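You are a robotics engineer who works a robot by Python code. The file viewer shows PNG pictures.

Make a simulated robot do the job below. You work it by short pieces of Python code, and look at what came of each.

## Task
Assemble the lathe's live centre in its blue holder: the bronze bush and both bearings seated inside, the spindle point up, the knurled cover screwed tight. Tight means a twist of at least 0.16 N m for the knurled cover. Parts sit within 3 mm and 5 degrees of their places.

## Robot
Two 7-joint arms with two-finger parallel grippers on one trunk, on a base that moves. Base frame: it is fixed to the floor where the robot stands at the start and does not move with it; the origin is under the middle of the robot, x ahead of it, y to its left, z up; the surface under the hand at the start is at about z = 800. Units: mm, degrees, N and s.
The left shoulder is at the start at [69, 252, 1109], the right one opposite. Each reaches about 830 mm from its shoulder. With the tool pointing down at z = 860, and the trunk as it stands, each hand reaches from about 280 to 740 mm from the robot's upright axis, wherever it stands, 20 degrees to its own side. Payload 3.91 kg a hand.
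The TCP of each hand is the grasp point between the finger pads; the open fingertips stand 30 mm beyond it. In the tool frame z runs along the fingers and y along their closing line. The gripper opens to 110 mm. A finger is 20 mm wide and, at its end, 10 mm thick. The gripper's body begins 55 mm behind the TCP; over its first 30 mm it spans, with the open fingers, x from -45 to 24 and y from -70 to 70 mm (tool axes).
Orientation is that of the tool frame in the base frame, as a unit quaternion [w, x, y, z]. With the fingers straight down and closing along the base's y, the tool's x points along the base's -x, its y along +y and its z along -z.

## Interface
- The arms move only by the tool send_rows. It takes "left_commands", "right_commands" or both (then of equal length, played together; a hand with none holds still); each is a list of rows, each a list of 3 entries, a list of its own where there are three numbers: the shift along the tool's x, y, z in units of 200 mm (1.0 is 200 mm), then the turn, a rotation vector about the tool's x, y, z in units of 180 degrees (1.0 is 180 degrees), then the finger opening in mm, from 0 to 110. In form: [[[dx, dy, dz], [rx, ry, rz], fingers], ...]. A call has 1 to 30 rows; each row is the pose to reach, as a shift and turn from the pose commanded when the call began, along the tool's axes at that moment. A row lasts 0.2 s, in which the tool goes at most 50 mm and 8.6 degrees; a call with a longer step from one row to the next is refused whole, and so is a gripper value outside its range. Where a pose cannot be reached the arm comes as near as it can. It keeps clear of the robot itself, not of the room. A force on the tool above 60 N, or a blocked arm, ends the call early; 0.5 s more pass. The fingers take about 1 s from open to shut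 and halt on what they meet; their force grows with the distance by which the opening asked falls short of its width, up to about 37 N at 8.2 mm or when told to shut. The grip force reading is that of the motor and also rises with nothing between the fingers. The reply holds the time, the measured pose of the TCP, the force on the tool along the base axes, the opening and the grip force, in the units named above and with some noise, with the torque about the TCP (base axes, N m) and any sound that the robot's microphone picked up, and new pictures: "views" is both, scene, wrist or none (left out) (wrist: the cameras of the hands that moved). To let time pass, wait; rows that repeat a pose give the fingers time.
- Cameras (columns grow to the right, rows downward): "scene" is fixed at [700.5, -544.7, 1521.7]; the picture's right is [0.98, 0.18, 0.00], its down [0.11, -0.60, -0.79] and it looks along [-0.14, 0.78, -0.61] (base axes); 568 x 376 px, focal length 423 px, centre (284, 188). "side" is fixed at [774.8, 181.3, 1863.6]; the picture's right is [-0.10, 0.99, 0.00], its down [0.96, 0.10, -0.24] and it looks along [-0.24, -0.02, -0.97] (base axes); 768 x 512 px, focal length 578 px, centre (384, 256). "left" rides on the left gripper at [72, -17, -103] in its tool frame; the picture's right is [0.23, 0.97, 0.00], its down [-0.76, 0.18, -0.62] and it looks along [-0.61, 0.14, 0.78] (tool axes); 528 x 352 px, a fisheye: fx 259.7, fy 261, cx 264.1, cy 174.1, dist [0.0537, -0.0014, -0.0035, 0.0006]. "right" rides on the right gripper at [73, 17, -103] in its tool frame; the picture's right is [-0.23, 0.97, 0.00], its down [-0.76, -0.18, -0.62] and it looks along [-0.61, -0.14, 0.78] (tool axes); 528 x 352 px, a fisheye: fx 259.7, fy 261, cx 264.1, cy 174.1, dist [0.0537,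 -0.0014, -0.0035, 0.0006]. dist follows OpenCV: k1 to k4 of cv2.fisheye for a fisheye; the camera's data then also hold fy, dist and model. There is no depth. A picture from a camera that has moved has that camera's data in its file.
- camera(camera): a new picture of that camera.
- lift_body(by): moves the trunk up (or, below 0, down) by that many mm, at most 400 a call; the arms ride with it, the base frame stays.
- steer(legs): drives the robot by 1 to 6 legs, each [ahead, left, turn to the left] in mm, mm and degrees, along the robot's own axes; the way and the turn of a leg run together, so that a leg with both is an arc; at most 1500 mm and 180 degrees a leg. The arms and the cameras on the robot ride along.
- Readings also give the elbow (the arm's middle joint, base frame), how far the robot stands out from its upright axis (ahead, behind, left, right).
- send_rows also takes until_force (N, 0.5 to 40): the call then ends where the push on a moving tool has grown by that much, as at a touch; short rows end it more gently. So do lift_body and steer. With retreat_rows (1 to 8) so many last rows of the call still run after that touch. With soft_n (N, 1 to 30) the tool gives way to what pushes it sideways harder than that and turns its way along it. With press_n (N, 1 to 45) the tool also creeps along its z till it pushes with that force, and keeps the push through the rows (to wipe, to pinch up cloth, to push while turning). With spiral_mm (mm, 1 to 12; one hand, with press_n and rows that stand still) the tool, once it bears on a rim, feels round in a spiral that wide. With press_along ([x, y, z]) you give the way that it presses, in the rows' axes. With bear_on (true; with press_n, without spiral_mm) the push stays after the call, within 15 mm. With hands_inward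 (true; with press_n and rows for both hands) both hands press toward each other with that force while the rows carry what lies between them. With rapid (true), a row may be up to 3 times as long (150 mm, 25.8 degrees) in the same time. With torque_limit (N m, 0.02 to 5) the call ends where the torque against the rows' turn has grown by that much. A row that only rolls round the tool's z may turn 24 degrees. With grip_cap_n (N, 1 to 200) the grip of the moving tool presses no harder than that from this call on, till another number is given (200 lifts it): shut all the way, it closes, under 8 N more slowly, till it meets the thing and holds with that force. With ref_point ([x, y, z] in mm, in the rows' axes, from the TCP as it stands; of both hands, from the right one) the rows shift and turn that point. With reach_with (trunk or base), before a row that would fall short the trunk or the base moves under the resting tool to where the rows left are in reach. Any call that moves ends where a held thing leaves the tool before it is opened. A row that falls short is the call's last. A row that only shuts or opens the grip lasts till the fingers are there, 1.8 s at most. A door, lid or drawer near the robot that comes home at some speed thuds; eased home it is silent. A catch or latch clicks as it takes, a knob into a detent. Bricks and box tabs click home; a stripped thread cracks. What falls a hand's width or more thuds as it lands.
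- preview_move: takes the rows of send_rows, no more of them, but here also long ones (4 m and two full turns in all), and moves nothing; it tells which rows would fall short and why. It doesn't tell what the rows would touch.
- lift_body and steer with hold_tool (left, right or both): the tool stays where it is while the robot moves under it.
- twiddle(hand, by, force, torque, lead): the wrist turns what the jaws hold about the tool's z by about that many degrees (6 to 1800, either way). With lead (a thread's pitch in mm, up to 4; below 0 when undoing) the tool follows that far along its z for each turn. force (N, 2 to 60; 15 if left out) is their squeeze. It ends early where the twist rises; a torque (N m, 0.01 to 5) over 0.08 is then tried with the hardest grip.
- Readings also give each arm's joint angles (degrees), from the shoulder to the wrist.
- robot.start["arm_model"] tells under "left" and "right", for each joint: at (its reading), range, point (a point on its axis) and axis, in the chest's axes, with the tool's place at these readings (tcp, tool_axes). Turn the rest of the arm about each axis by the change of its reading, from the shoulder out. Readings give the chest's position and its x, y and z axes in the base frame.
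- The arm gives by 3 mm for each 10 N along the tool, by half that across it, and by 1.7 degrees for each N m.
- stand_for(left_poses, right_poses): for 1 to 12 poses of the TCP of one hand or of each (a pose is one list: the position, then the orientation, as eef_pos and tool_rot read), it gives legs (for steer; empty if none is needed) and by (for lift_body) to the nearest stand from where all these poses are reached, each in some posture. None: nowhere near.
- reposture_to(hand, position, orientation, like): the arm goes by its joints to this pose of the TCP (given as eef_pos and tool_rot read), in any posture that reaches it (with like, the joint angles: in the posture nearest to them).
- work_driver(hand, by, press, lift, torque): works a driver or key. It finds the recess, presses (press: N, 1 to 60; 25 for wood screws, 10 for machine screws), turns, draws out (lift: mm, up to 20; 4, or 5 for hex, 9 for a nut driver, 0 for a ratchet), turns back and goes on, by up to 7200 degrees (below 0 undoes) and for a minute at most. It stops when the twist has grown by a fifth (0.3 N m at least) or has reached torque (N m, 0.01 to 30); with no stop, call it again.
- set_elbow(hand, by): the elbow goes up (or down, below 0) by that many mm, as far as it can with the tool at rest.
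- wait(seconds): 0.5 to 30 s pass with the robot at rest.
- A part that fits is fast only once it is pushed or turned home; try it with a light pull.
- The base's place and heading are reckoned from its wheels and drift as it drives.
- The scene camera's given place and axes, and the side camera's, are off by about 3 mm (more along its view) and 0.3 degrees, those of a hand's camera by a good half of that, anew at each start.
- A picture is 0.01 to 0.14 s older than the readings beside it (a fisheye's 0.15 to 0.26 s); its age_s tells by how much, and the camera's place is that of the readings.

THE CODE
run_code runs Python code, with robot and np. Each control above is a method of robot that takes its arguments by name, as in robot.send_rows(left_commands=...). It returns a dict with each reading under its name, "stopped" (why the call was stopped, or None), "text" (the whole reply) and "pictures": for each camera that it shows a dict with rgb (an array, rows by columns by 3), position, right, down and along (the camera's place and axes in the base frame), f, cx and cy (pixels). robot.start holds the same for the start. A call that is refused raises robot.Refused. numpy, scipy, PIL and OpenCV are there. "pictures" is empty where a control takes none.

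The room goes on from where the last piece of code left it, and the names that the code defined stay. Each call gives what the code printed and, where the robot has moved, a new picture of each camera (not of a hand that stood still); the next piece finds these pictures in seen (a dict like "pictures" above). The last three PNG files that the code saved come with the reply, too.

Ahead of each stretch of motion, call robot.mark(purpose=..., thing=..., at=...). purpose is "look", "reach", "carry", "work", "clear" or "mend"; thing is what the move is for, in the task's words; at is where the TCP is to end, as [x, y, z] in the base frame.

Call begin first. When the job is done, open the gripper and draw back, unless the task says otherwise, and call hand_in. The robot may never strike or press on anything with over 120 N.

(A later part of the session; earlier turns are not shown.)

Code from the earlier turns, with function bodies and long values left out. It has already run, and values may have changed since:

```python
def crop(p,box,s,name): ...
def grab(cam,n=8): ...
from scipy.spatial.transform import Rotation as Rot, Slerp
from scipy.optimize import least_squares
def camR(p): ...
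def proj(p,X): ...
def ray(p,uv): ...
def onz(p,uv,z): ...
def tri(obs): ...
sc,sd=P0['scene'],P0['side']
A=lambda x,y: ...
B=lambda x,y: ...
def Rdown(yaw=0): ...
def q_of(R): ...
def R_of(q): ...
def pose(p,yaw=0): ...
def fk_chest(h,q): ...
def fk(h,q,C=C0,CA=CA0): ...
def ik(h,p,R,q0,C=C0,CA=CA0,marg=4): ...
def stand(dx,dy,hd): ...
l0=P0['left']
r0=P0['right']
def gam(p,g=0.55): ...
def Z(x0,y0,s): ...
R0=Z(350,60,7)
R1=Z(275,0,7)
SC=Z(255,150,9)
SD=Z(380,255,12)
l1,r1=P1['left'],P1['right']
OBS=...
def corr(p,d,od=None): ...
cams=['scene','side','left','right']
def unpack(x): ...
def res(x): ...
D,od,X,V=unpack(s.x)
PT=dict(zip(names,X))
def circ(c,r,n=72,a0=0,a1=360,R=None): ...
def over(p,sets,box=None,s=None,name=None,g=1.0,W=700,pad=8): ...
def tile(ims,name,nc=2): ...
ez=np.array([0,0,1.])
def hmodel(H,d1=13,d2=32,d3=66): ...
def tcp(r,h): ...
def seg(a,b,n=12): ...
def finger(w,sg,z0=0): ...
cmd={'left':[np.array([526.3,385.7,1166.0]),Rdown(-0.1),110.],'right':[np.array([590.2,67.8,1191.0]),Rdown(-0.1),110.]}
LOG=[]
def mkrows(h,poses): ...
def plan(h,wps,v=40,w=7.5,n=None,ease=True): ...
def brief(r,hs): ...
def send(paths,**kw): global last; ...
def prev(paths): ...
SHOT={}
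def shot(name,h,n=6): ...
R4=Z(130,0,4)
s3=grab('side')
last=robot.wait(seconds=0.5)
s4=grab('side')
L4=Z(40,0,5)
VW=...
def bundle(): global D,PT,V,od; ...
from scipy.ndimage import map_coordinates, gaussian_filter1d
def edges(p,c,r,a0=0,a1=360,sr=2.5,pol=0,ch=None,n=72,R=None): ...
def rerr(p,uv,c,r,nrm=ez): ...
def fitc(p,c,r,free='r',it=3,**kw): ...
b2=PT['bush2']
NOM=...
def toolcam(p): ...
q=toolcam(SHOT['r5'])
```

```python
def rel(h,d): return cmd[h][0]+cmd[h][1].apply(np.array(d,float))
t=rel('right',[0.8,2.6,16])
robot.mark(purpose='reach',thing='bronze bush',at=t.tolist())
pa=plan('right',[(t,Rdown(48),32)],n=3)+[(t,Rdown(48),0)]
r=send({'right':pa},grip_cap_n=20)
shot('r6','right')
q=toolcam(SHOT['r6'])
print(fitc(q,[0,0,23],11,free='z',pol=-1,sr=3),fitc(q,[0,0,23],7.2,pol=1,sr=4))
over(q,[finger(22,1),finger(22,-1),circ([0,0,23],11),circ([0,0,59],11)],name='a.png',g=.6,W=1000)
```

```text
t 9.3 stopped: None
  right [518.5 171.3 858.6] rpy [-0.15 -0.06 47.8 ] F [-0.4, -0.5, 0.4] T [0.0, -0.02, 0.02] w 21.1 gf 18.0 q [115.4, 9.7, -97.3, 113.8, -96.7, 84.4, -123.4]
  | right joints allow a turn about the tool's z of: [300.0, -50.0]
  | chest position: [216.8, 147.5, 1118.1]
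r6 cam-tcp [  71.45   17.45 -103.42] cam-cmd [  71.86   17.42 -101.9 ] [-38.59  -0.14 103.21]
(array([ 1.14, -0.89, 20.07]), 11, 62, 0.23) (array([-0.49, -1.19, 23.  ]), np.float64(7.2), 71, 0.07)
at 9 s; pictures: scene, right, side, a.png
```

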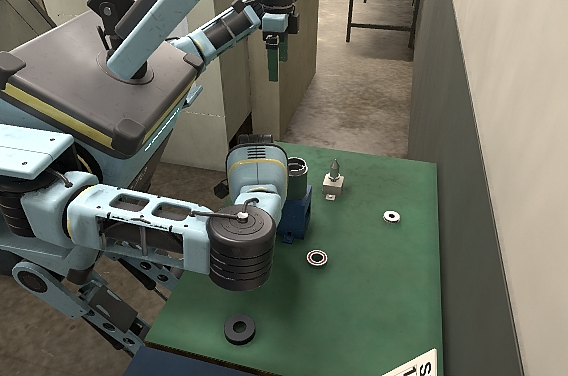

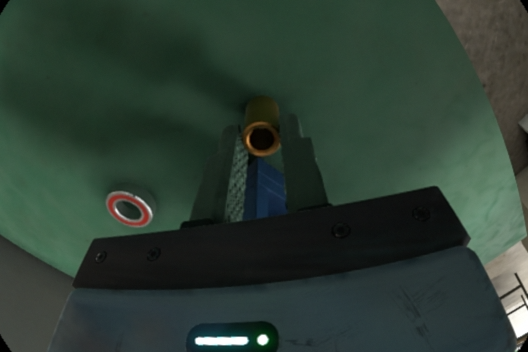

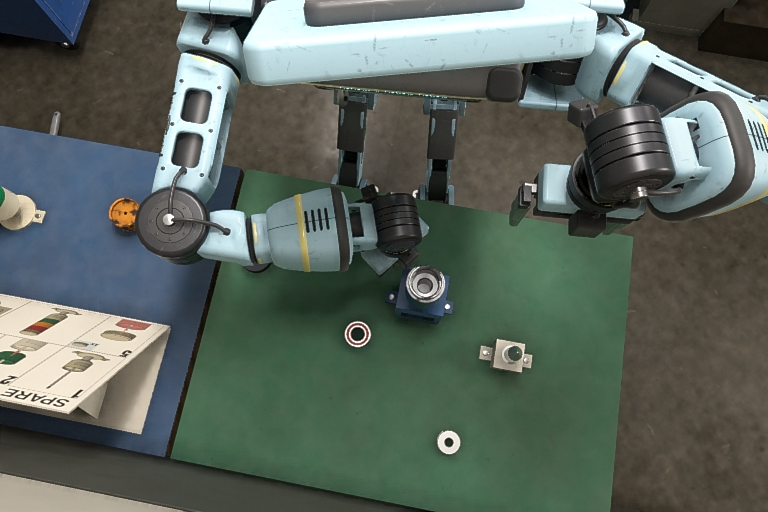

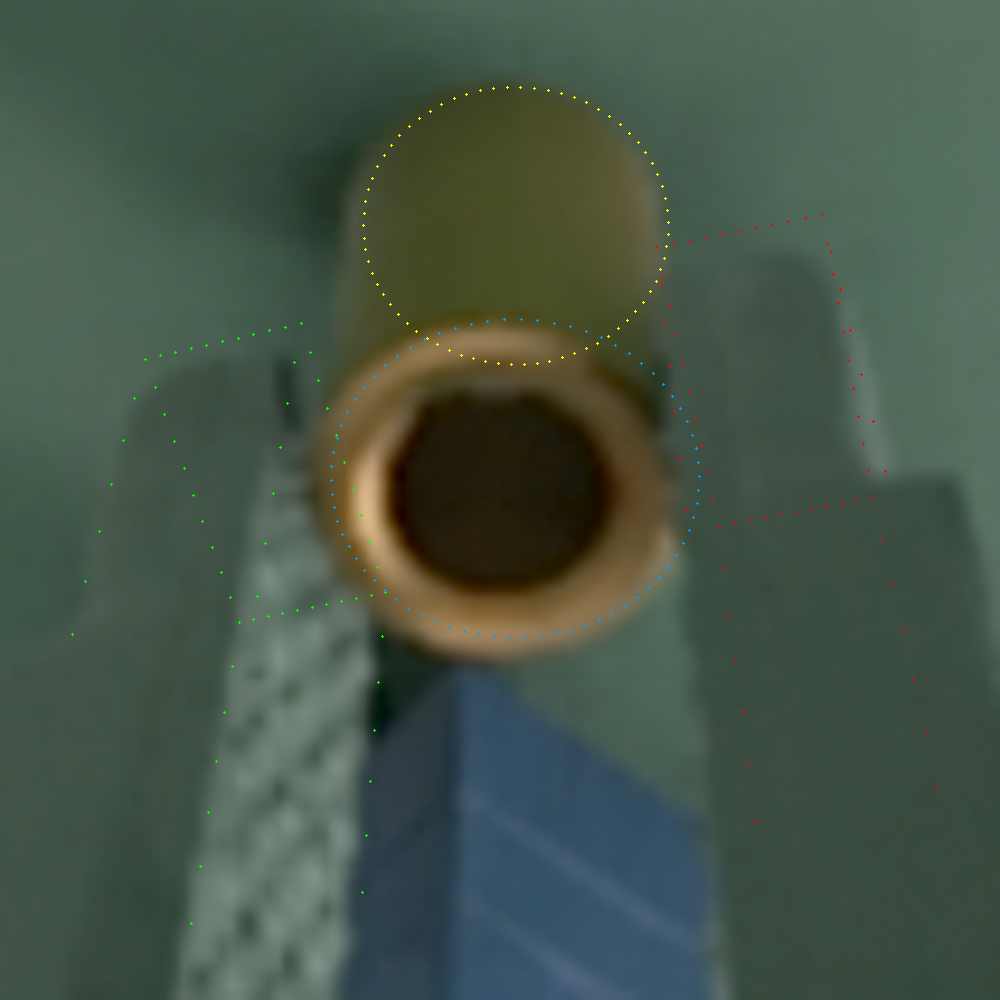

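```python
H=np.array([590.4,227.4,985.7])
c=cmd['right'][0]
pa=plan('right',[([c[0],c[1],1020],Rdown(48),0),([552,197,1064],Rdown(48),0),([590.3,227.8,1053],Rdown(48),0)],v=36)
prev({'right':pa})
robot.mark(purpose='carry',thing='bronze bush',at=[590,227,1008])
r=send({'right':pa})
shot('r7','right');shot('l7','left')
q=toolcam(SHOT['r7'])
print(fitc(q,[0,-1,23],7.2,pol=1,sr=4))
over(q,hmodel(np.array([0,-1,67.3]),-14,-31,-67)[:6]+[circ([0.2,-1.1,21.5],11),circ([0.2,-1.1,58],11)],name='a.png',g=.6,W=1100,pad=14)
crop(gam(SHOT['l7'],.7),(40,30,200,160),6,'b.png')
```

```text
every row is in reach
t 11.6 stopped: None
  right [ 588.2  226.1 1052.9] rpy [-0.15 -0.06 47.8 ] F [-0.4, -0.6, -0.7] T [0.02, -0.05, 0.03] w 21.1 gf 17.2 q [132.3, 0.2, -81.5, 88.0, -77.2, 98.8, -138.3]
  | right joints allow a turn about the tool's z of: [320.0, -30.0]
  | chest position: [216.8, 147.4, 1118.1]
r7 cam-tcp [  72.38   15.94 -102.52] cam-cmd [  75.09   16.89 -102.3 ] [-38.75  -0.13 103.2 ]
l7 cam-tcp [  72.07  -16.45 -105.27] cam-cmd [  72.17  -17.13 -105.  ] [-38.44  -0.02  76.79]
(array([-0.83, -0.74, 23.  ]), np.float64(7.54), 72, 0.17)
at 12 s; pictures: scene, right, side, a.png, b.png
```

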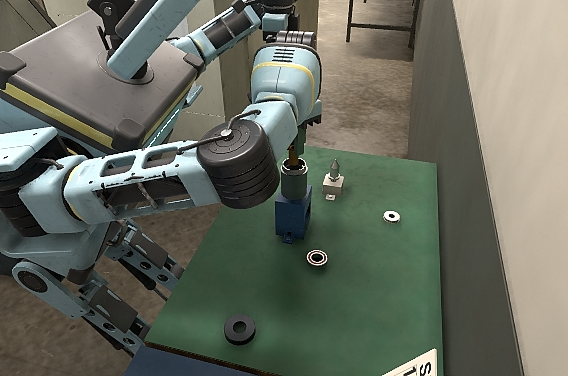

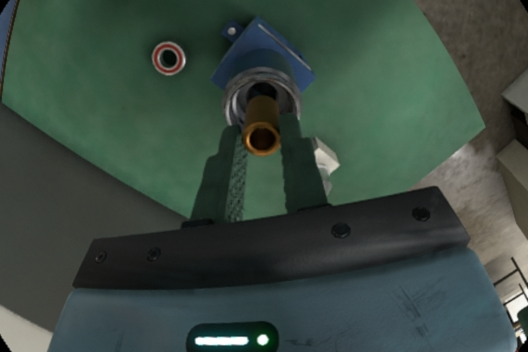

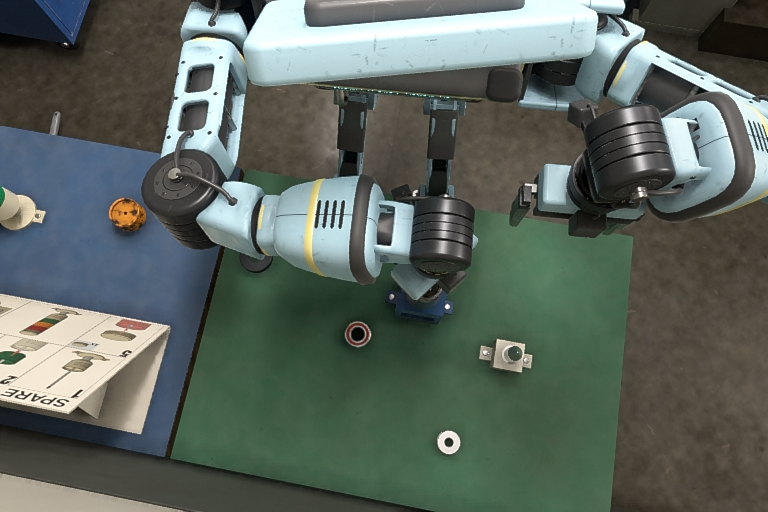

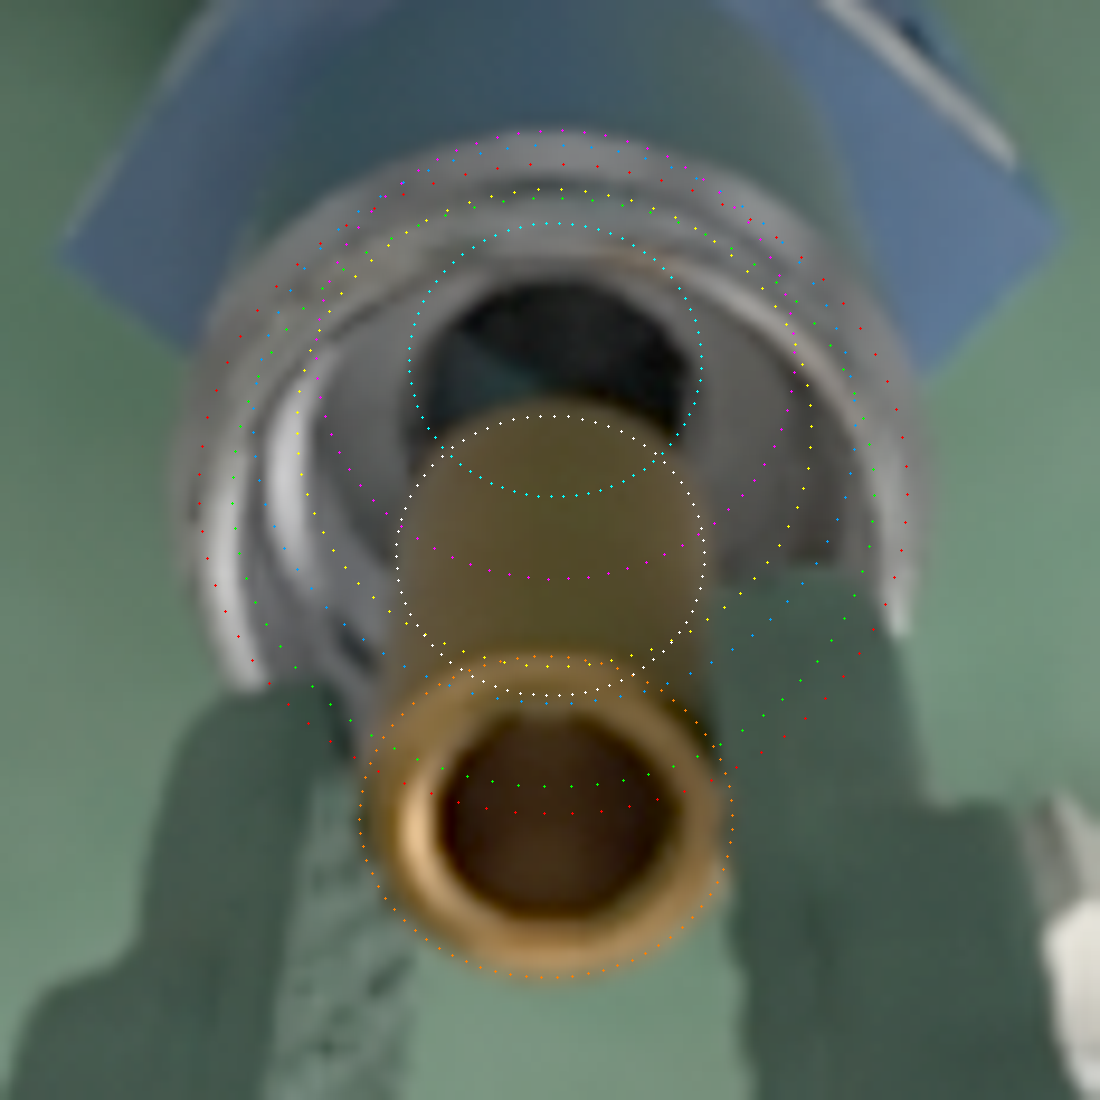

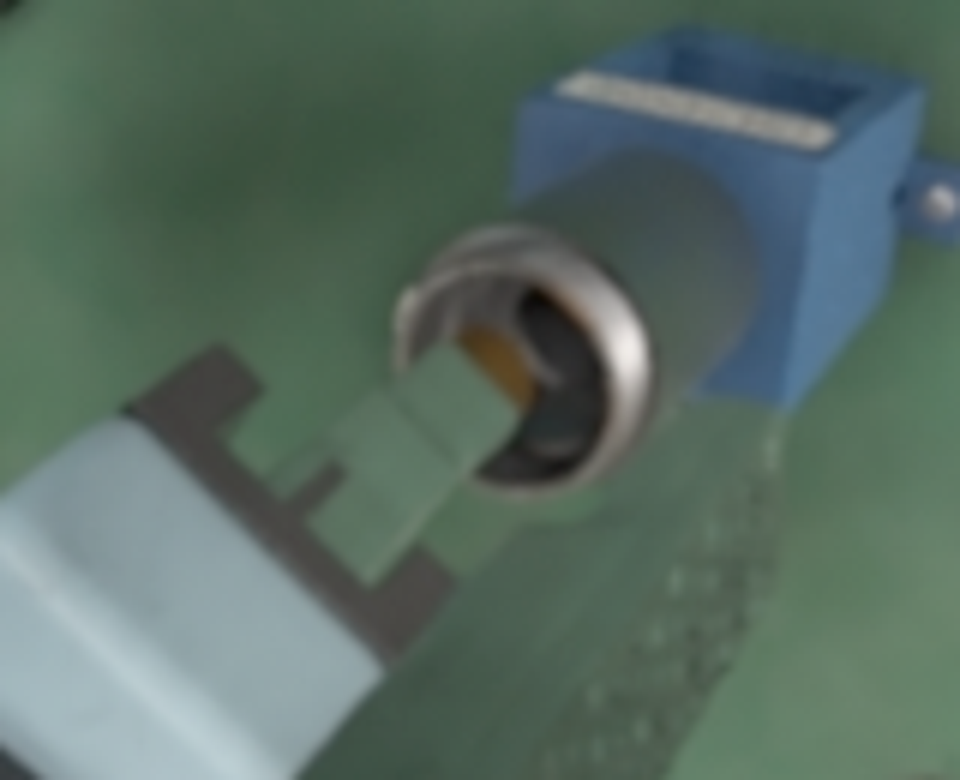

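```python
for k in ['r6','r7']:
    q=toolcam(SHOT[k])
    print(k,'bottom',fitc(q,[0.2,-1.1,58],11,free='',a0=-75,a1=100,ch=[1,-1,0],pol=-1,sr=3),fitc(q,[0.2,-1.1,58],11,free='r',a0=-75,a1=100,ch=[1,-1,0],pol=-1,sr=3),'top',fitc(q,[0.2,-1.1,21.5],11,free='r',pol=-1,ch=[1,0,0],sr=2))
p=SHOT['r7']
print('shoulder',fitc(p,H-11*ez,30,free='r',a0=48+180-75,a1=48+180+75,sr=3,pol=-1,ch=[1,0,0]))
print('red',fitc(p,PT['red'],23.5,free='r',sr=3,pol=-1,ch=[1,0,0]))
bp=np.array([PT[k] for k in['b1','b2','b3','s1','t1','t2']])
over(p,hmodel(H,14,31,67)+[bp],name='a.png',g=.6,W=1200,pad=8)
s7=grab('scene'); crop(gam(s7,.7),(265,120,325,205),12,'b.png')
q=toolcam(p)
def w2t(p,X):
    q=toolcam(p); return (np.array(X)-p['position'])@camR(p).T@camR(q)+q['position']
def t2w(p,X):
    q=toolcam(p); return (np.array(X)-q['position'])@camR(q).T@camR(p)+p['position']
print(w2t(p,H),w2t(p,H-31*ez))
```

```text
r6 bottom (array([ 1.06, -0.63, 58.  ]), 11, 59, 0.07) (array([ 0.82, -0.8 , 58.  ]), np.float64(11.25), 60, 0.07) top (array([ 0.28, -0.87, 21.5 ]), np.float64(11.2), 53, 0.14)
r7 bottom (array([ 1.39, -0.44, 58.  ]), 11, 71, 0.13) (array([ 1.55, -0.39, 58.  ]), np.float64(10.86), 71, 0.13) top (array([ 0.46, -0.73, 21.5 ]), np.float64(10.96), 51, 0.17)
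shoulder (array([594.59, 227.51, 974.7 ]), np.float64(30.36), 71, 0.08)
red (array([665.28, 121.49, 812.47]), np.float64(23.73), 72, 0.13)
[-1.36  0.69 66.57] [-1.27  0.78 97.57]
at 12 s; pictures: a.png, b.png
```

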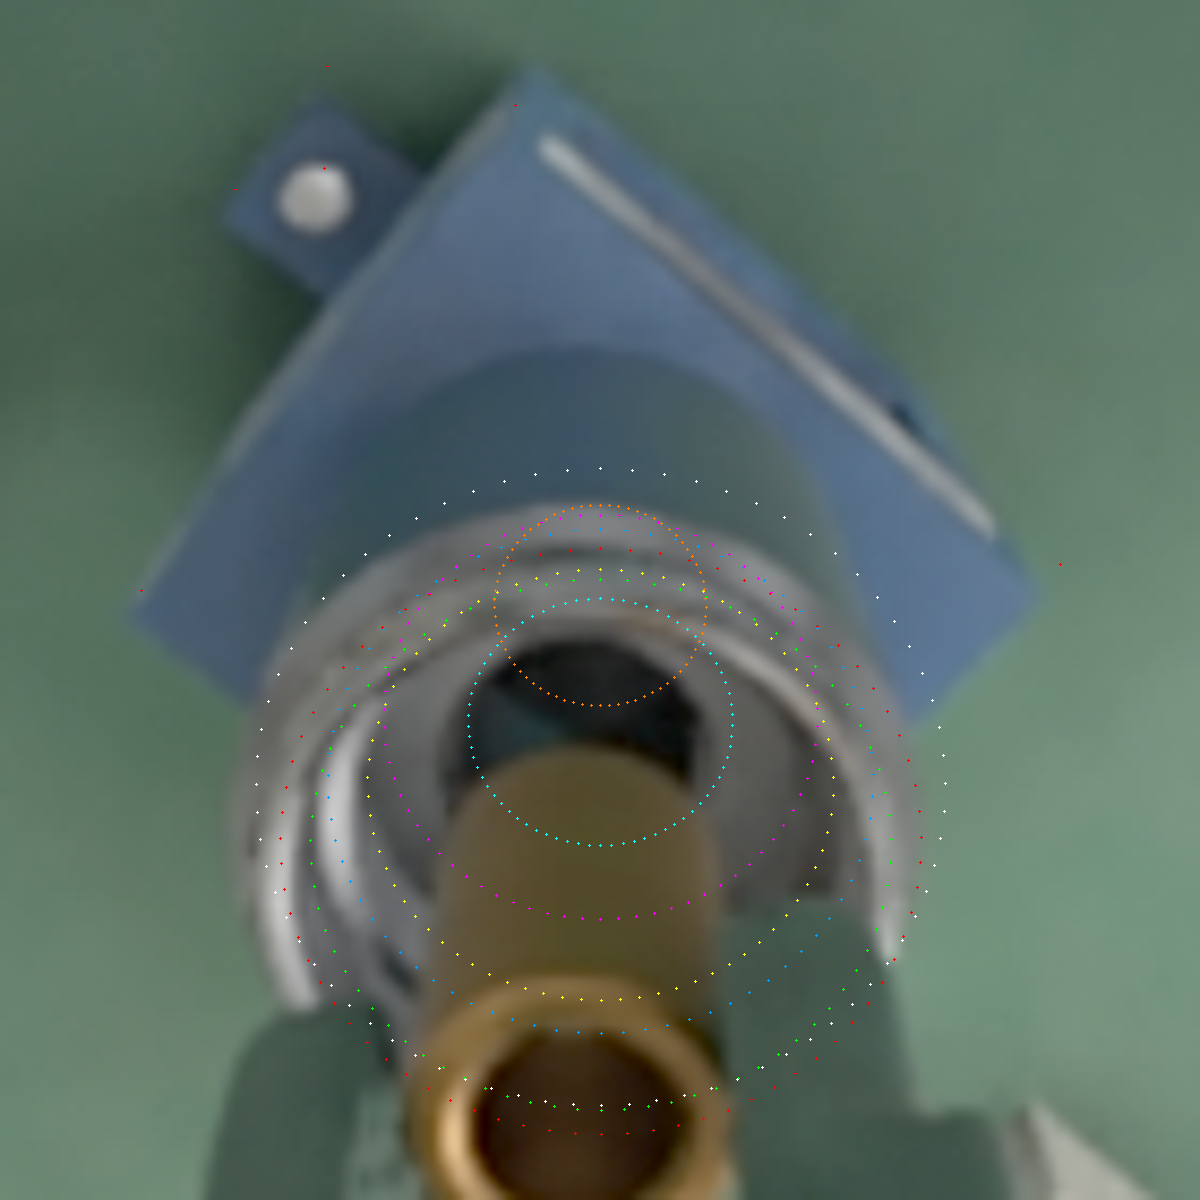

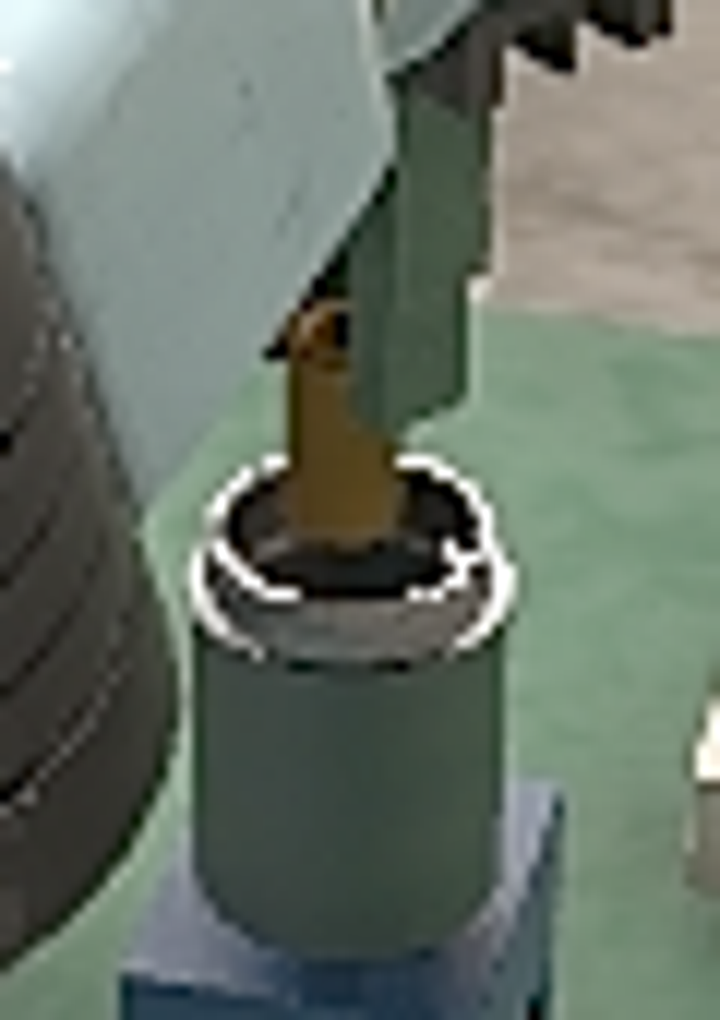

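```python
last=robot.wait(seconds=0.5); brief(last,['right'])
p=shot('r8','right');shot('l8','left')
q=toolcam(p)
print('bottom',fitc(q,[0.2,-1.1,58],11,free='',a0=-75,a1=100,ch=[1,-1,0],pol=-1,sr=3),'top',fitc(q,[0.2,-1.1,21.5],11,free='r',pol=-1,ch=[1,0,0],sr=2))
sh=fitc(p,H-11*ez,30,free='r',a0=48+180-75,a1=48+180+75,sr=4,pol=-1,ch=[1,0,0]);print('shoulder',sh)
print('red',fitc(p,PT['red'],23.5,free='r',sr=3,pol=-1,ch=[1,0,0]))
Hh=sh[0]+11*ez
print(w2t(p,Hh))
over(p,hmodel(Hh,14,31,67)+[bp+Hh-H],name='a.png',g=.6,W=1200,pad=8)
```

```text
t 12.1 stopped: None
  right [ 587.8  226.1 1052.7] rpy [-0.15 -0.06 47.8 ] F [0.6, 0.3, 0.4] T [0.01, -0.01, 0.01] w 21.1 gf 17.5 q [132.3, 0.2, -81.5, 88.1, -77.2, 98.8, -138.3]
  | left_mean force: [0.09, -0.04, 0.05]
  | right_mean force: [-0.06, 0.4, -0.73]
  | chest position: [216.9, 147.4, 1118.1]
r8 cam-tcp [  72.31   15.87 -102.52] cam-cmd [  75.29   17.12 -102.1 ] [-38.74  -0.14 103.19]
l8 cam-tcp [  72.07  -16.67 -105.23] cam-cmd [  72.17  -17.03 -104.9 ] [-38.43  -0.03  76.78]
bottom (array([ 1.46, -0.58, 58.  ]), 11, 72, 0.07) top (array([ 0.48, -0.92, 21.5 ]), np.float64(10.93), 52, 0.18)
shoulder (array([592.18, 226.45, 974.7 ]), np.float64(30.56), 60, 0.07)
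red (array([662.38, 119.3 , 812.47]), np.float64(23.29), 72, 0.14)
[-2.09 -1.5  66.36]
at 12 s; pictures: scene, side, a.png
```

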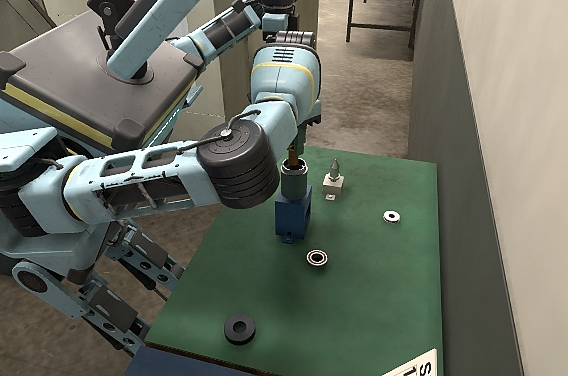

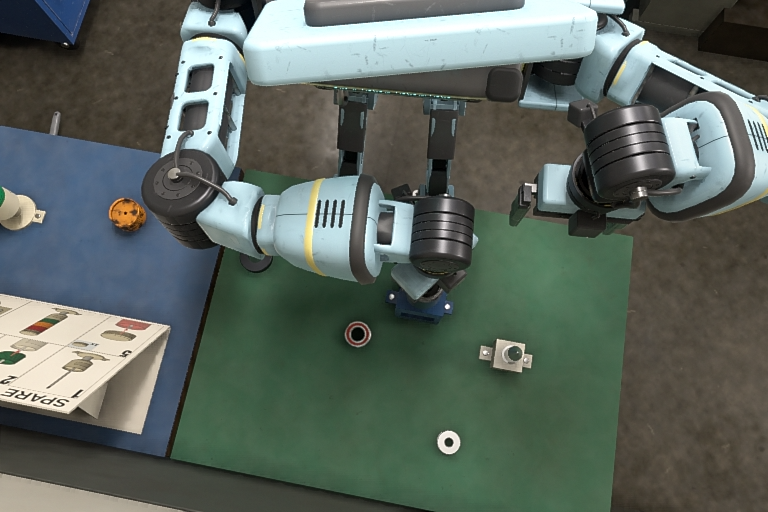

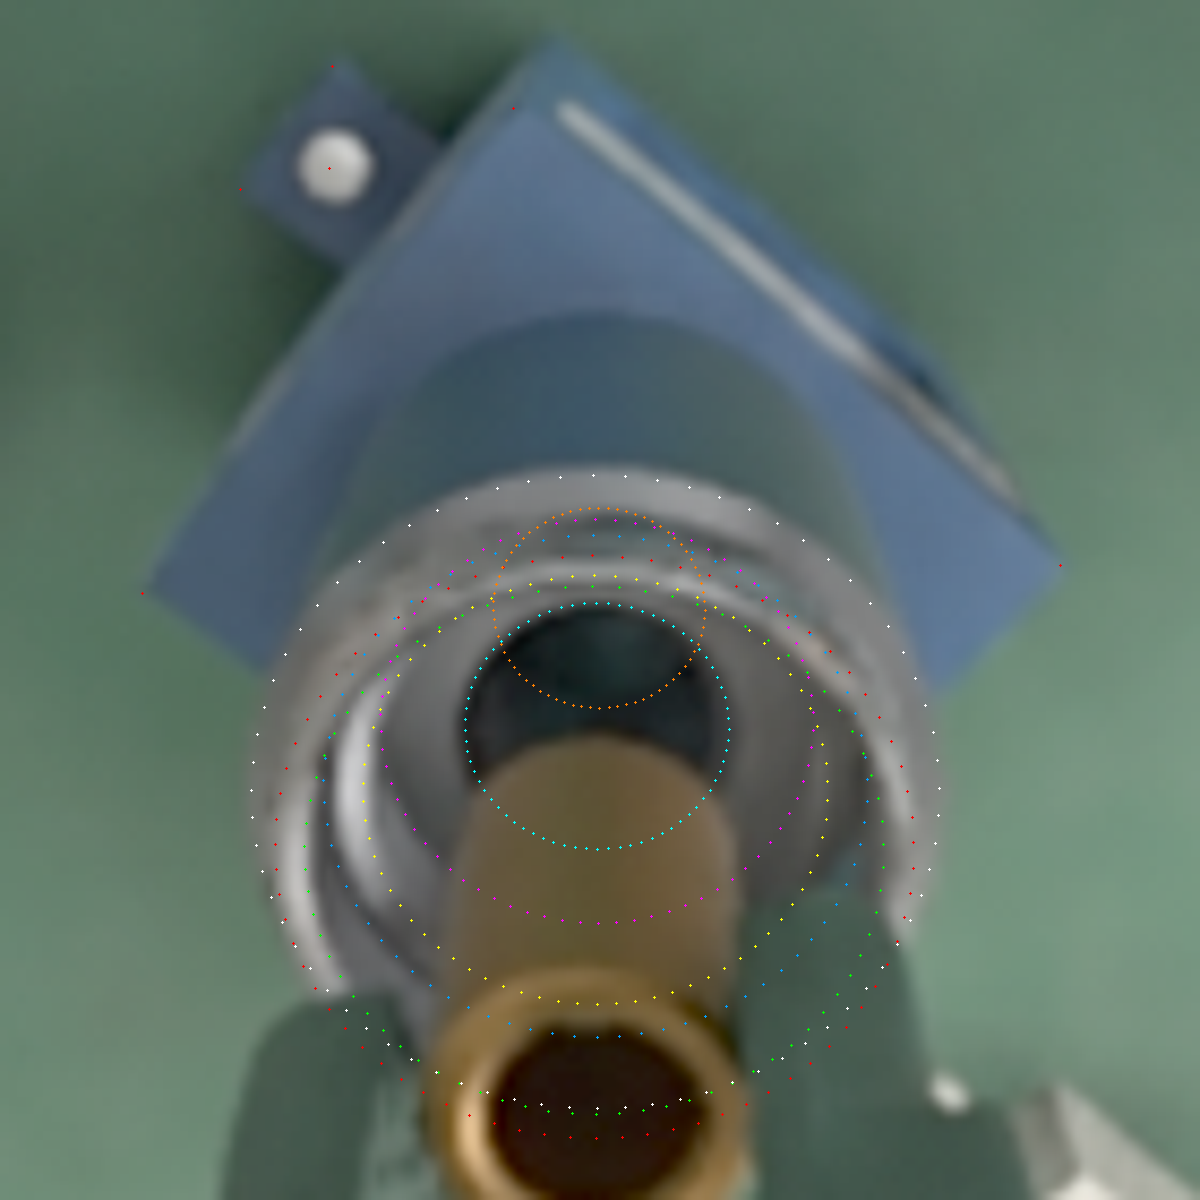

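```python
def tail(pa,f=0.03):
    # ease the end of a path: a last, very short row
    p,R,g=pa[-1];p0,R0,g0=pa[-2]
    return pa[:-1]+[(p+(p0-p)*f,R*Rot.from_rotvec((R.inv()*R0).as_rotvec()*f),g),(p,R,g)]
t=rel('right',[-2.6,-0.65,33])
r=send({'right':tail(plan('right',[(rel('right',[-2.4,-0.6,18]),Rdown(48),0),(t,Rdown(48),0)],n=4))})
p=shot('r9','right')
q=toolcam(p)
print('bottom',fitc(q,[1.2,-.6,58],11,free='',a0=-75,a1=100,ch=[1,-1,0],pol=-1,sr=3),'top',fitc(q,[0.2,-1.1,21.5],11,free='r',pol=-1,ch=[1,0,0],sr=2))
sh=fitc(p,Hh-11*ez,30.5,free='r',a0=48+180-85,a1=48+180+85,sr=4,pol=-1,ch=[1,0,0]);print('shoulder',sh,w2t(p,sh[0]+11*ez))
sh=fitc(p,Hh-11*ez,30.5,free='',a0=48+180-85,a1=48+180+85,sr=4,pol=-1,ch=[1,0,0]);print('shoulder',sh,w2t(p,sh[0]+11*ez))
Hh=sh[0]+11*ez
over(p,hmodel(Hh,14,31,67),name='a.png',g=.6,W=1100,pad=8)
```

```text
t 13.2 stopped: None
  right [ 590.7  228.5 1019.6] rpy [-0.21  0.09 47.8 ] F [-0.2, 0.5, -1.2] T [0.0, -0.01, 0.0] w 21.1 gf 17.3 q [129.3, 0.1, -83.9, 89.0, -80.0, 96.3, -138.0]
  | right joints allow a turn about the tool's z of: [330.0, -30.0]
  | chest position: [216.8, 147.4, 1118.1]
r9 cam-tcp [  73.01   17.13 -103.35] cam-cmd [  74.59   18.58 -103.  ] [-38.61  -0.25 103.25]
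bottom (array([ 1.03, -0.66, 58.  ]), 11, 69, 0.14) top (array([ 0.27, -0.92, 21.5 ]), np.float64(11.2), 56, 0.11)
shoulder (array([589.91, 225.47, 974.7 ]), np.float64(30.11), 63, 0.07) [ 2.99 -1.13 34.09]
shoulder (array([590.29, 225.71, 974.7 ]), 30.5, 65, 0.06) [ 2.55 -1.26 34.09]
at 13 s; pictures: scene, right, side, a.png
```

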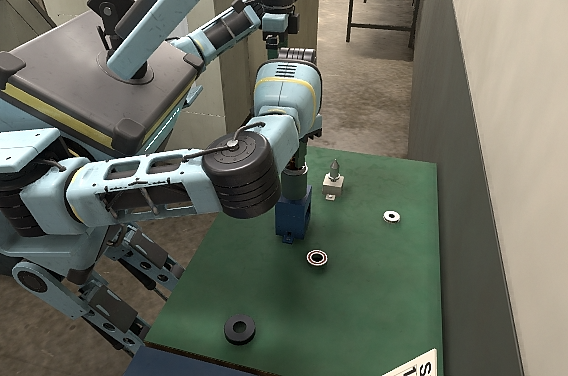

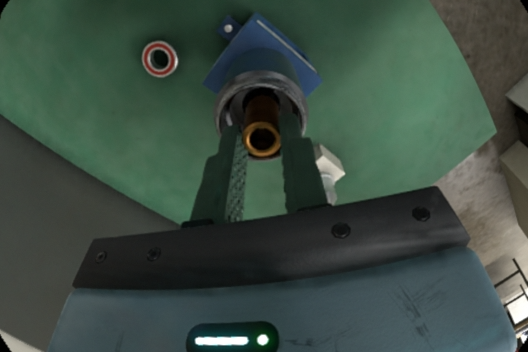

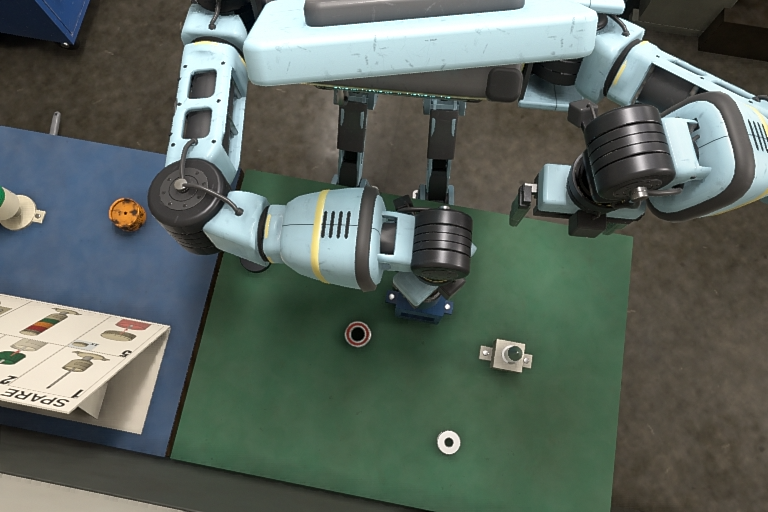

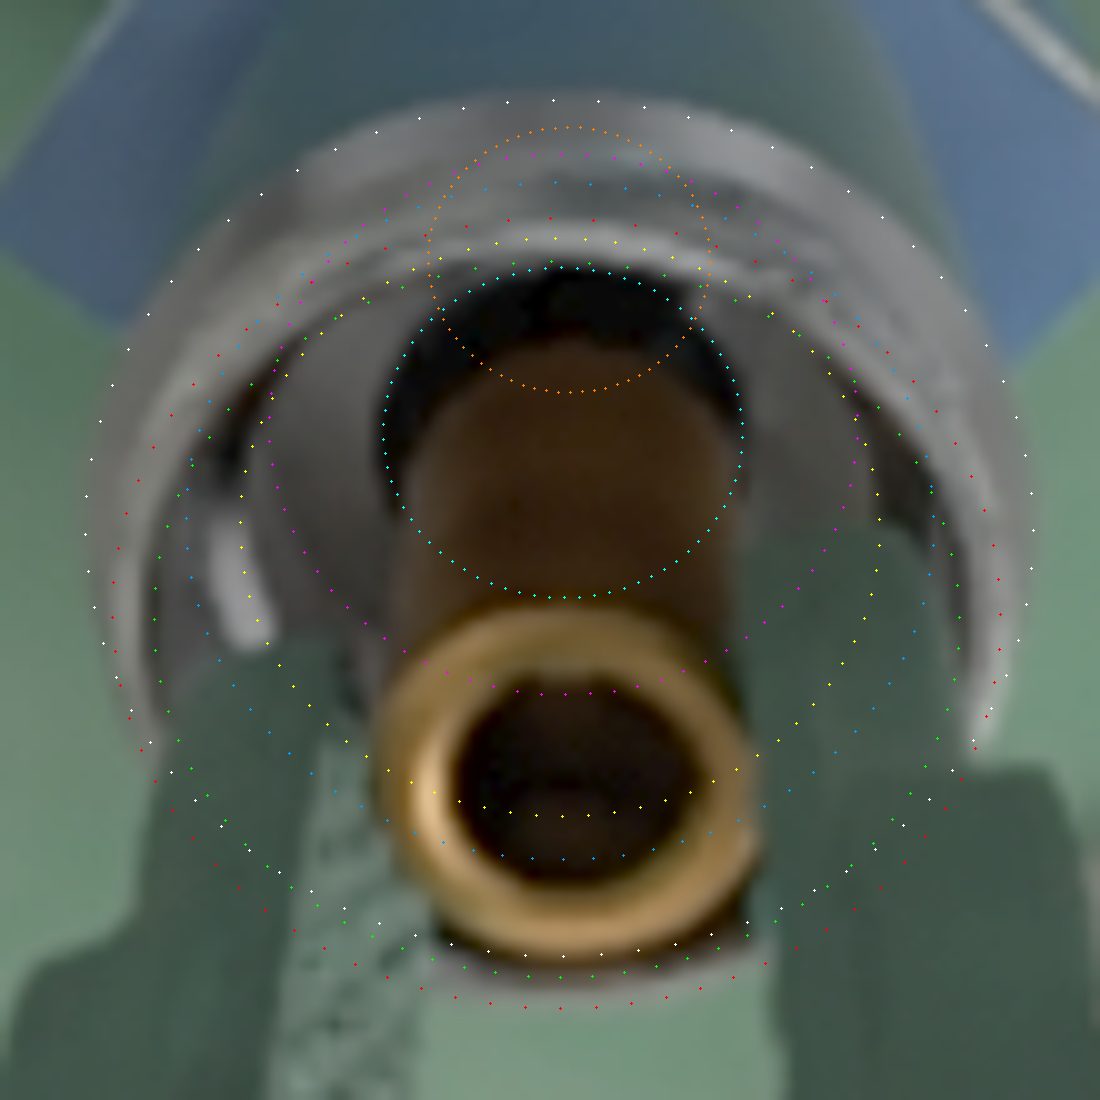

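```python
for k in ['r8','r9']:
    p=SHOT[k]
    print(k,'red',fitc(p,PT['red'],20.3,free='r',sr=2.5,pol=-1,ch=[1,-1,0]),fitc(p,PT['red'],16,free='r',sr=2.5,pol=1,ch=[1,-1,0]))
    print('  s1',fitc(p,PT['s1'],4.5,free='r',sr=2.5,pol=-1,ch=[1,0,0]))
    print('  shoulder',fitc(p,Hh-11*ez,30.5,free='z',a0=48+180-100,a1=48+180+100,sr=4,pol=-1,ch=[1,-.5,0]))
    print('  hole',fitc(p,Hh-31*ez,12.6,free='',a0=48+180-65,a1=48+180+65,sr=3,pol=1))
s9=grab('scene'); crop(gam(s9,.7),(265,120,325,205),12,'b.png')
shot('l9','left');crop(gam(SHOT['l9'],.7),(70,50,180,140),9,'a.png')
```

```text
r8 red (array([662.66, 119.15, 812.47]), np.float64(20.51), 72, 0.11) (array([662.42, 119.21, 812.47]), np.float64(15.47), 72, 0.01)
  s1 (array([586.76, 174.16, 806.92]), np.float64(4.86), 72, 0.12)
  shoulder (array([592.14, 226.44, 974.57]), 30.5, 68, 0.07)
  hole (array([589.24, 226.87, 954.7 ]), 12.6, 70, 0.58)
r9 red (array([660.32, 118.67, 812.47]), np.float64(20.31), 72, 0.0) (array([660.13, 118.73, 812.47]), np.float64(15.5), 72, 0.01)
  s1 (array([584.97, 173.41, 806.92]), np.float64(4.52), 72, 0.11)
  shoulder (array([590.61, 225.91, 973.19]), 30.5, 70, 0.07)
  hole (array([589.49, 225.37, 954.7 ]), 12.6, 68, 0.32)
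l9 cam-tcp [  71.97  -16.67 -105.23] cam-cmd [  72.17  -17.03 -104.9 ] [-38.43  -0.03  76.78]
at 13 s; pictures: b.png, a.png
```

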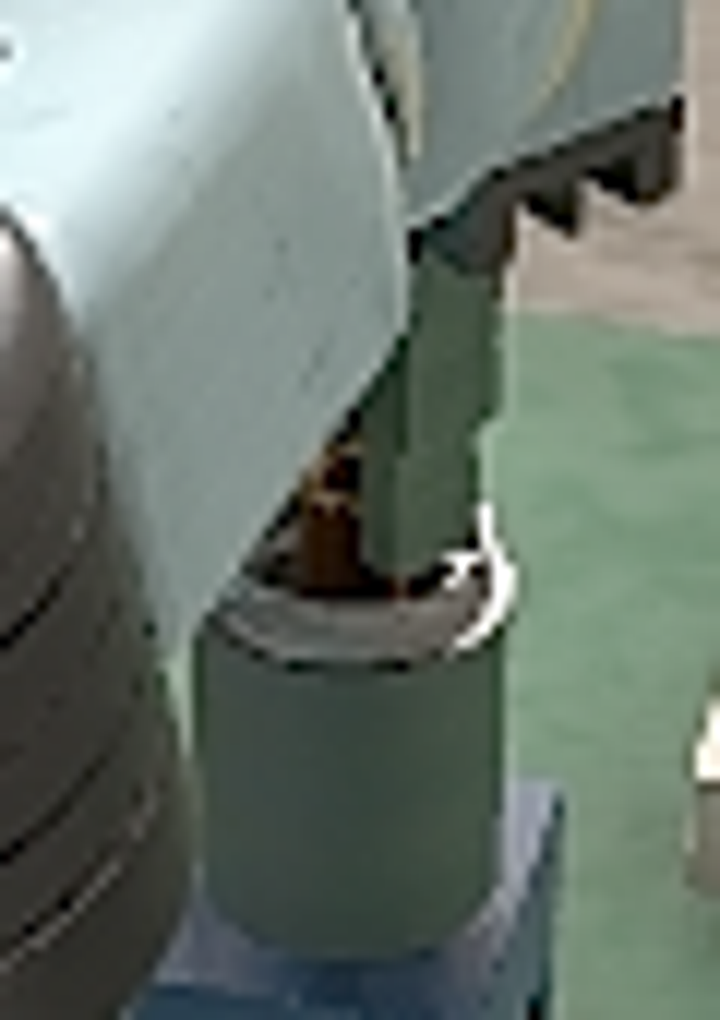

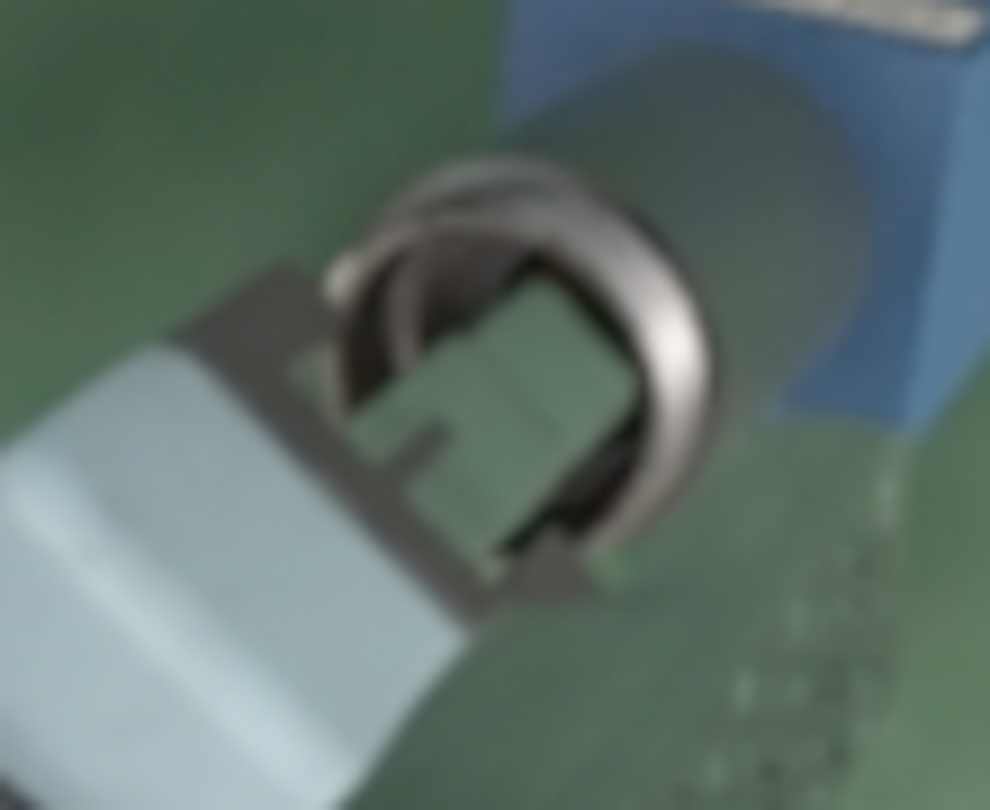

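```python
Rr=Rdown(48)
pa=[(rel('right',d),Rr,0) for d in ([1.0,-0.3,1.5],[1.4,-0.4,4],[1.4,-0.4,7],[1.4,-0.4,10],[1.4,-0.4,12.3],[1.4,-0.4,12.5])]
r=send({'right':pa},until_force=4)
p=shot('r10','right')
q=toolcam(p)
print('bottom',fitc(q,[1.2,-.6,58],11,free='',a0=-75,a1=100,ch=[1,-1,0],pol=-1,sr=3),'top',fitc(q,[0.2,-1.1,21.5],11,free='r',pol=-1,ch=[1,0,0],sr=2))
sh=fitc(p,Hh-11*ez,30.5,free='z',a0=48+180-100,a1=48+180+100,sr=4,pol=-1,ch=[1,-.5,0]);print('shoulder',sh,w2t(p,sh[0]+11*ez))
Hh=sh[0]+11*ez
over(p,hmodel(Hh,14,31,67),name='a.png',g=.6,W=1100,pad=8)
```

```text
t 14.3 stopped: stopped in row 3 (right hand): the force on the tool changed by as much as was asked; the commanded pose now lies on the row's line, as far along as the tool got
  right [ 590.5  228.  1018.4] rpy [-0.15 -0.06 47.8 ] F [-0.3, -0.7, 0.0] T [0.01, -0.03, 0.0] w 21.1 gf 16.8 q [129.2, 0.3, -83.9, 89.3, -80.1, 96.3, -138.0]
  | right joints allow a turn about the tool's z of: [330.0, -30.0]
  | chest position: [216.7, 147.5, 1118.1]
  | stopped in row 3 (right hand): the force on the tool changed by as much as was asked; the commanded pose now lies on the row's line, as far along as the tool got
r10 cam-tcp [  72.04   18.4  -102.32] cam-cmd [  72.04   18.4  -102.32] [-38.58  -0.05 102.98]
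bottom (array([ 1.17, -0.39, 58.  ]), 11, 71, 0.14) top (array([ 0.25, -0.99, 21.5 ]), np.float64(11.23), 59, 0.1)
shoulder (array([590.15, 227.9 , 973.81]), 30.5, 68, 0.11) [ 1.4  -0.87 32.65]
at 14 s; pictures: scene, side, a.png
```

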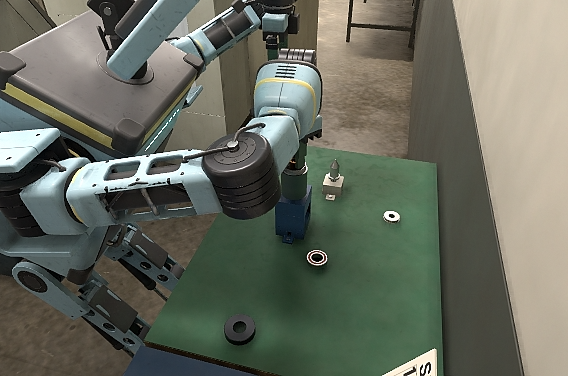

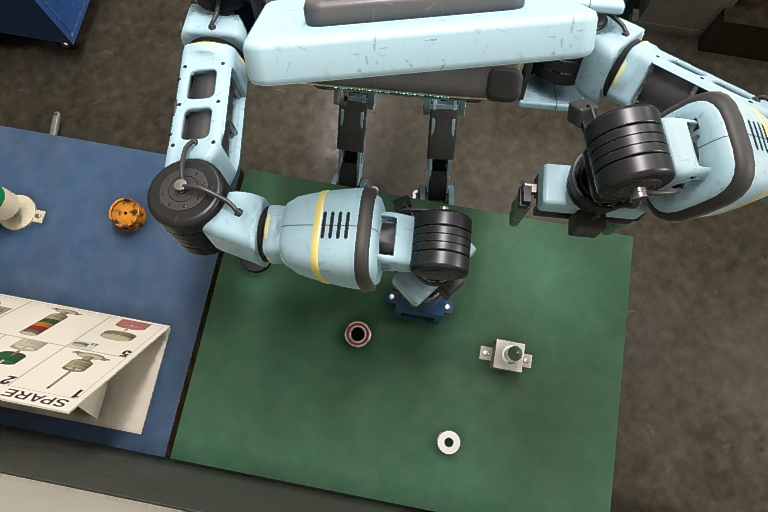

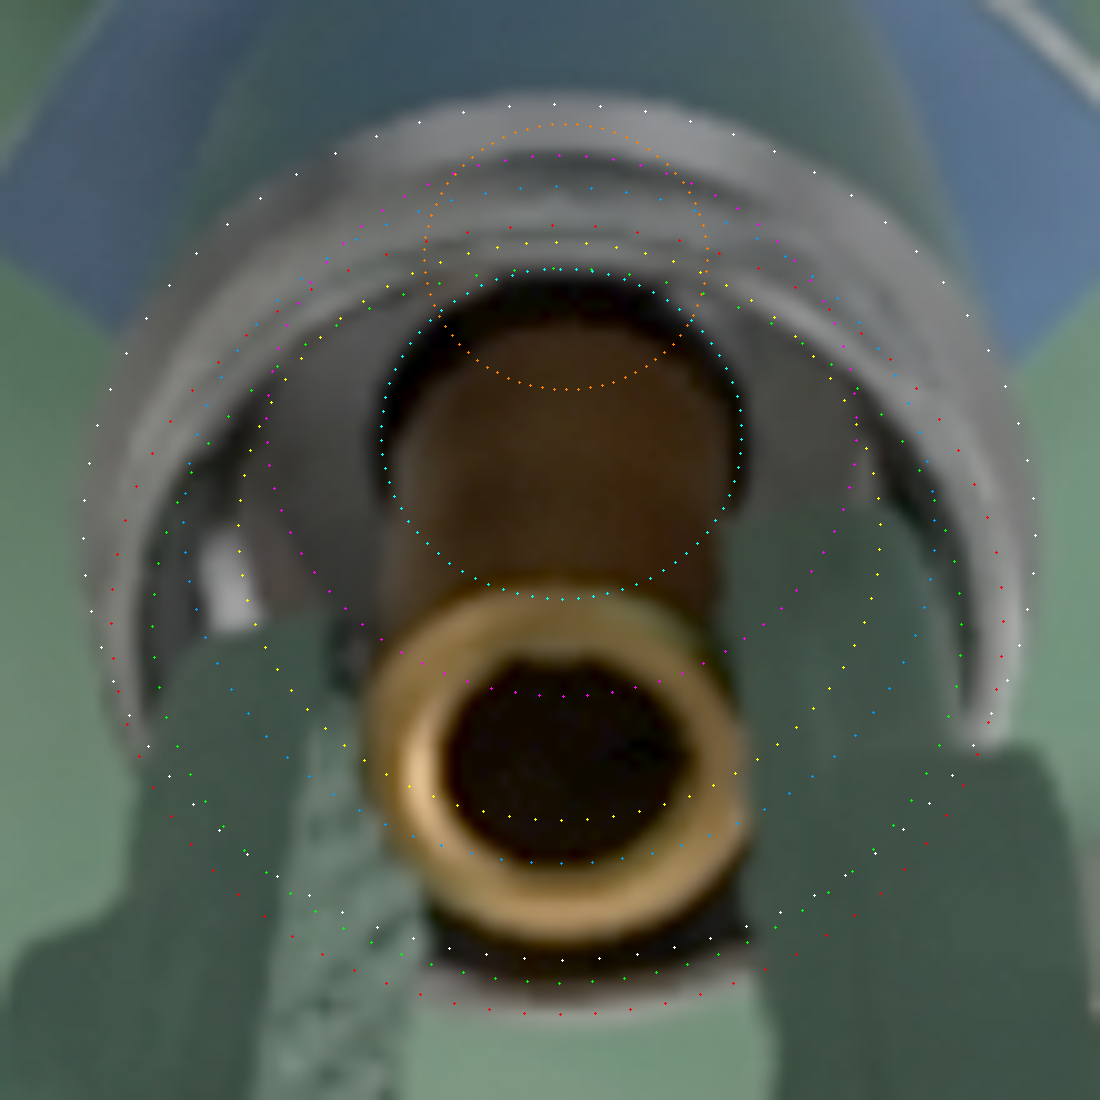

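```python
def send(paths,**kw):
    global last
    old={h:cmd[h][1] for h in paths}
    r=robot.send_rows(**{h+'_commands':mkrows(h,ps) for h,ps in paths.items()},**kw)
    for h,ps in paths.items():
        if r['stopped'] or kw.get('press_n') or kw.get('soft_n'):
            p,R=tcp(r,h)
            if (old[h].inv()*ps[-1][1]).magnitude()<1e-4 and not kw.get('soft_n'): R=old[h]
            cmd[h]=[p,R,ps[-1][2]]
        else: cmd[h]=[np.array(ps[-1][0],float),ps[-1][1],ps[-1][2]]
    last=r; LOG.append(r); brief(r,paths); return r
cmd['right'][1]=Rr
def hous(p,yaw,H0=None,sr=4,span=100):
    sh=fitc(p,(Hh if H0 is None else H0)-11*ez,30.5,free='z',a0=yaw+180-span,a1=yaw+180+span,sr=sr,pol=-1,ch=[1,-.5,0],n=120)
    print('housing',sh[0]+11*ez,sh[2:],'tool',w2t(p,sh[0]+11*ez)); return sh[0]+11*ez
pa=[(rel('right',d),Rr,0) for d in ([1.0,0,0.3],[1.2,0,2],[1.2,0,4.5],[1.2,0,7],[1.2,0,9.3],[1.2,0,9.5])]
r=send({'right':pa},until_force=6)
p=shot('r11','right')
q=toolcam(p)
print('bottom',fitc(q,[1.2,-.6,58],11,free='',a0=-75,a1=100,ch=[1,-1,0],pol=-1,sr=3),'top',fitc(q,[0.2,-1.1,21.5],11,free='r',pol=-1,ch=[1,0,0],sr=2))
Hh=hous(p,48)
over(p,hmodel(Hh,14,31,67),name='a.png',g=.6,W=1100,pad=8)
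shot('l11','left');crop(gam(SHOT['l11'],.7),(70,50,180,140),9,'b.png')
```

```text
t 16.0 stopped: None
  right [ 592.4  227.4 1007.4] rpy [ 0.01 -0.26 47.9 ] F [-0.8, 0.4, 0.7] T [0.1, 0.01, -0.01] w 21.1 gf 17.9 q [128.2, 0.7, -84.6, 90.4, -81.0, 95.3, -137.6]
  | right joints allow a turn about the tool's z of: [320.0, -30.0]
  | chest position: [216.8, 147.7, 1118.1]
r11 cam-tcp [  72.95   18.33 -104.62] cam-cmd [  71.36   16.62 -102.8 ] [-38.73  -0.09 103.12]
bottom (array([-0.19, -2.13, 58.  ]), 11, 33, 0.97) top (array([ 0.3 , -0.92, 21.5 ]), np.float64(11.18), 59, 0.09)
housing [592.53 227.42 986.63] (119, 0.11) tool [-0.13 -0.94 22.  ]
l11 cam-tcp [  72.07  -16.67 -105.23] cam-cmd [  72.27  -16.73 -104.9 ] [-38.44  -0.04  76.78]
at 16 s; pictures: scene, right, side, a.png, b.png
```

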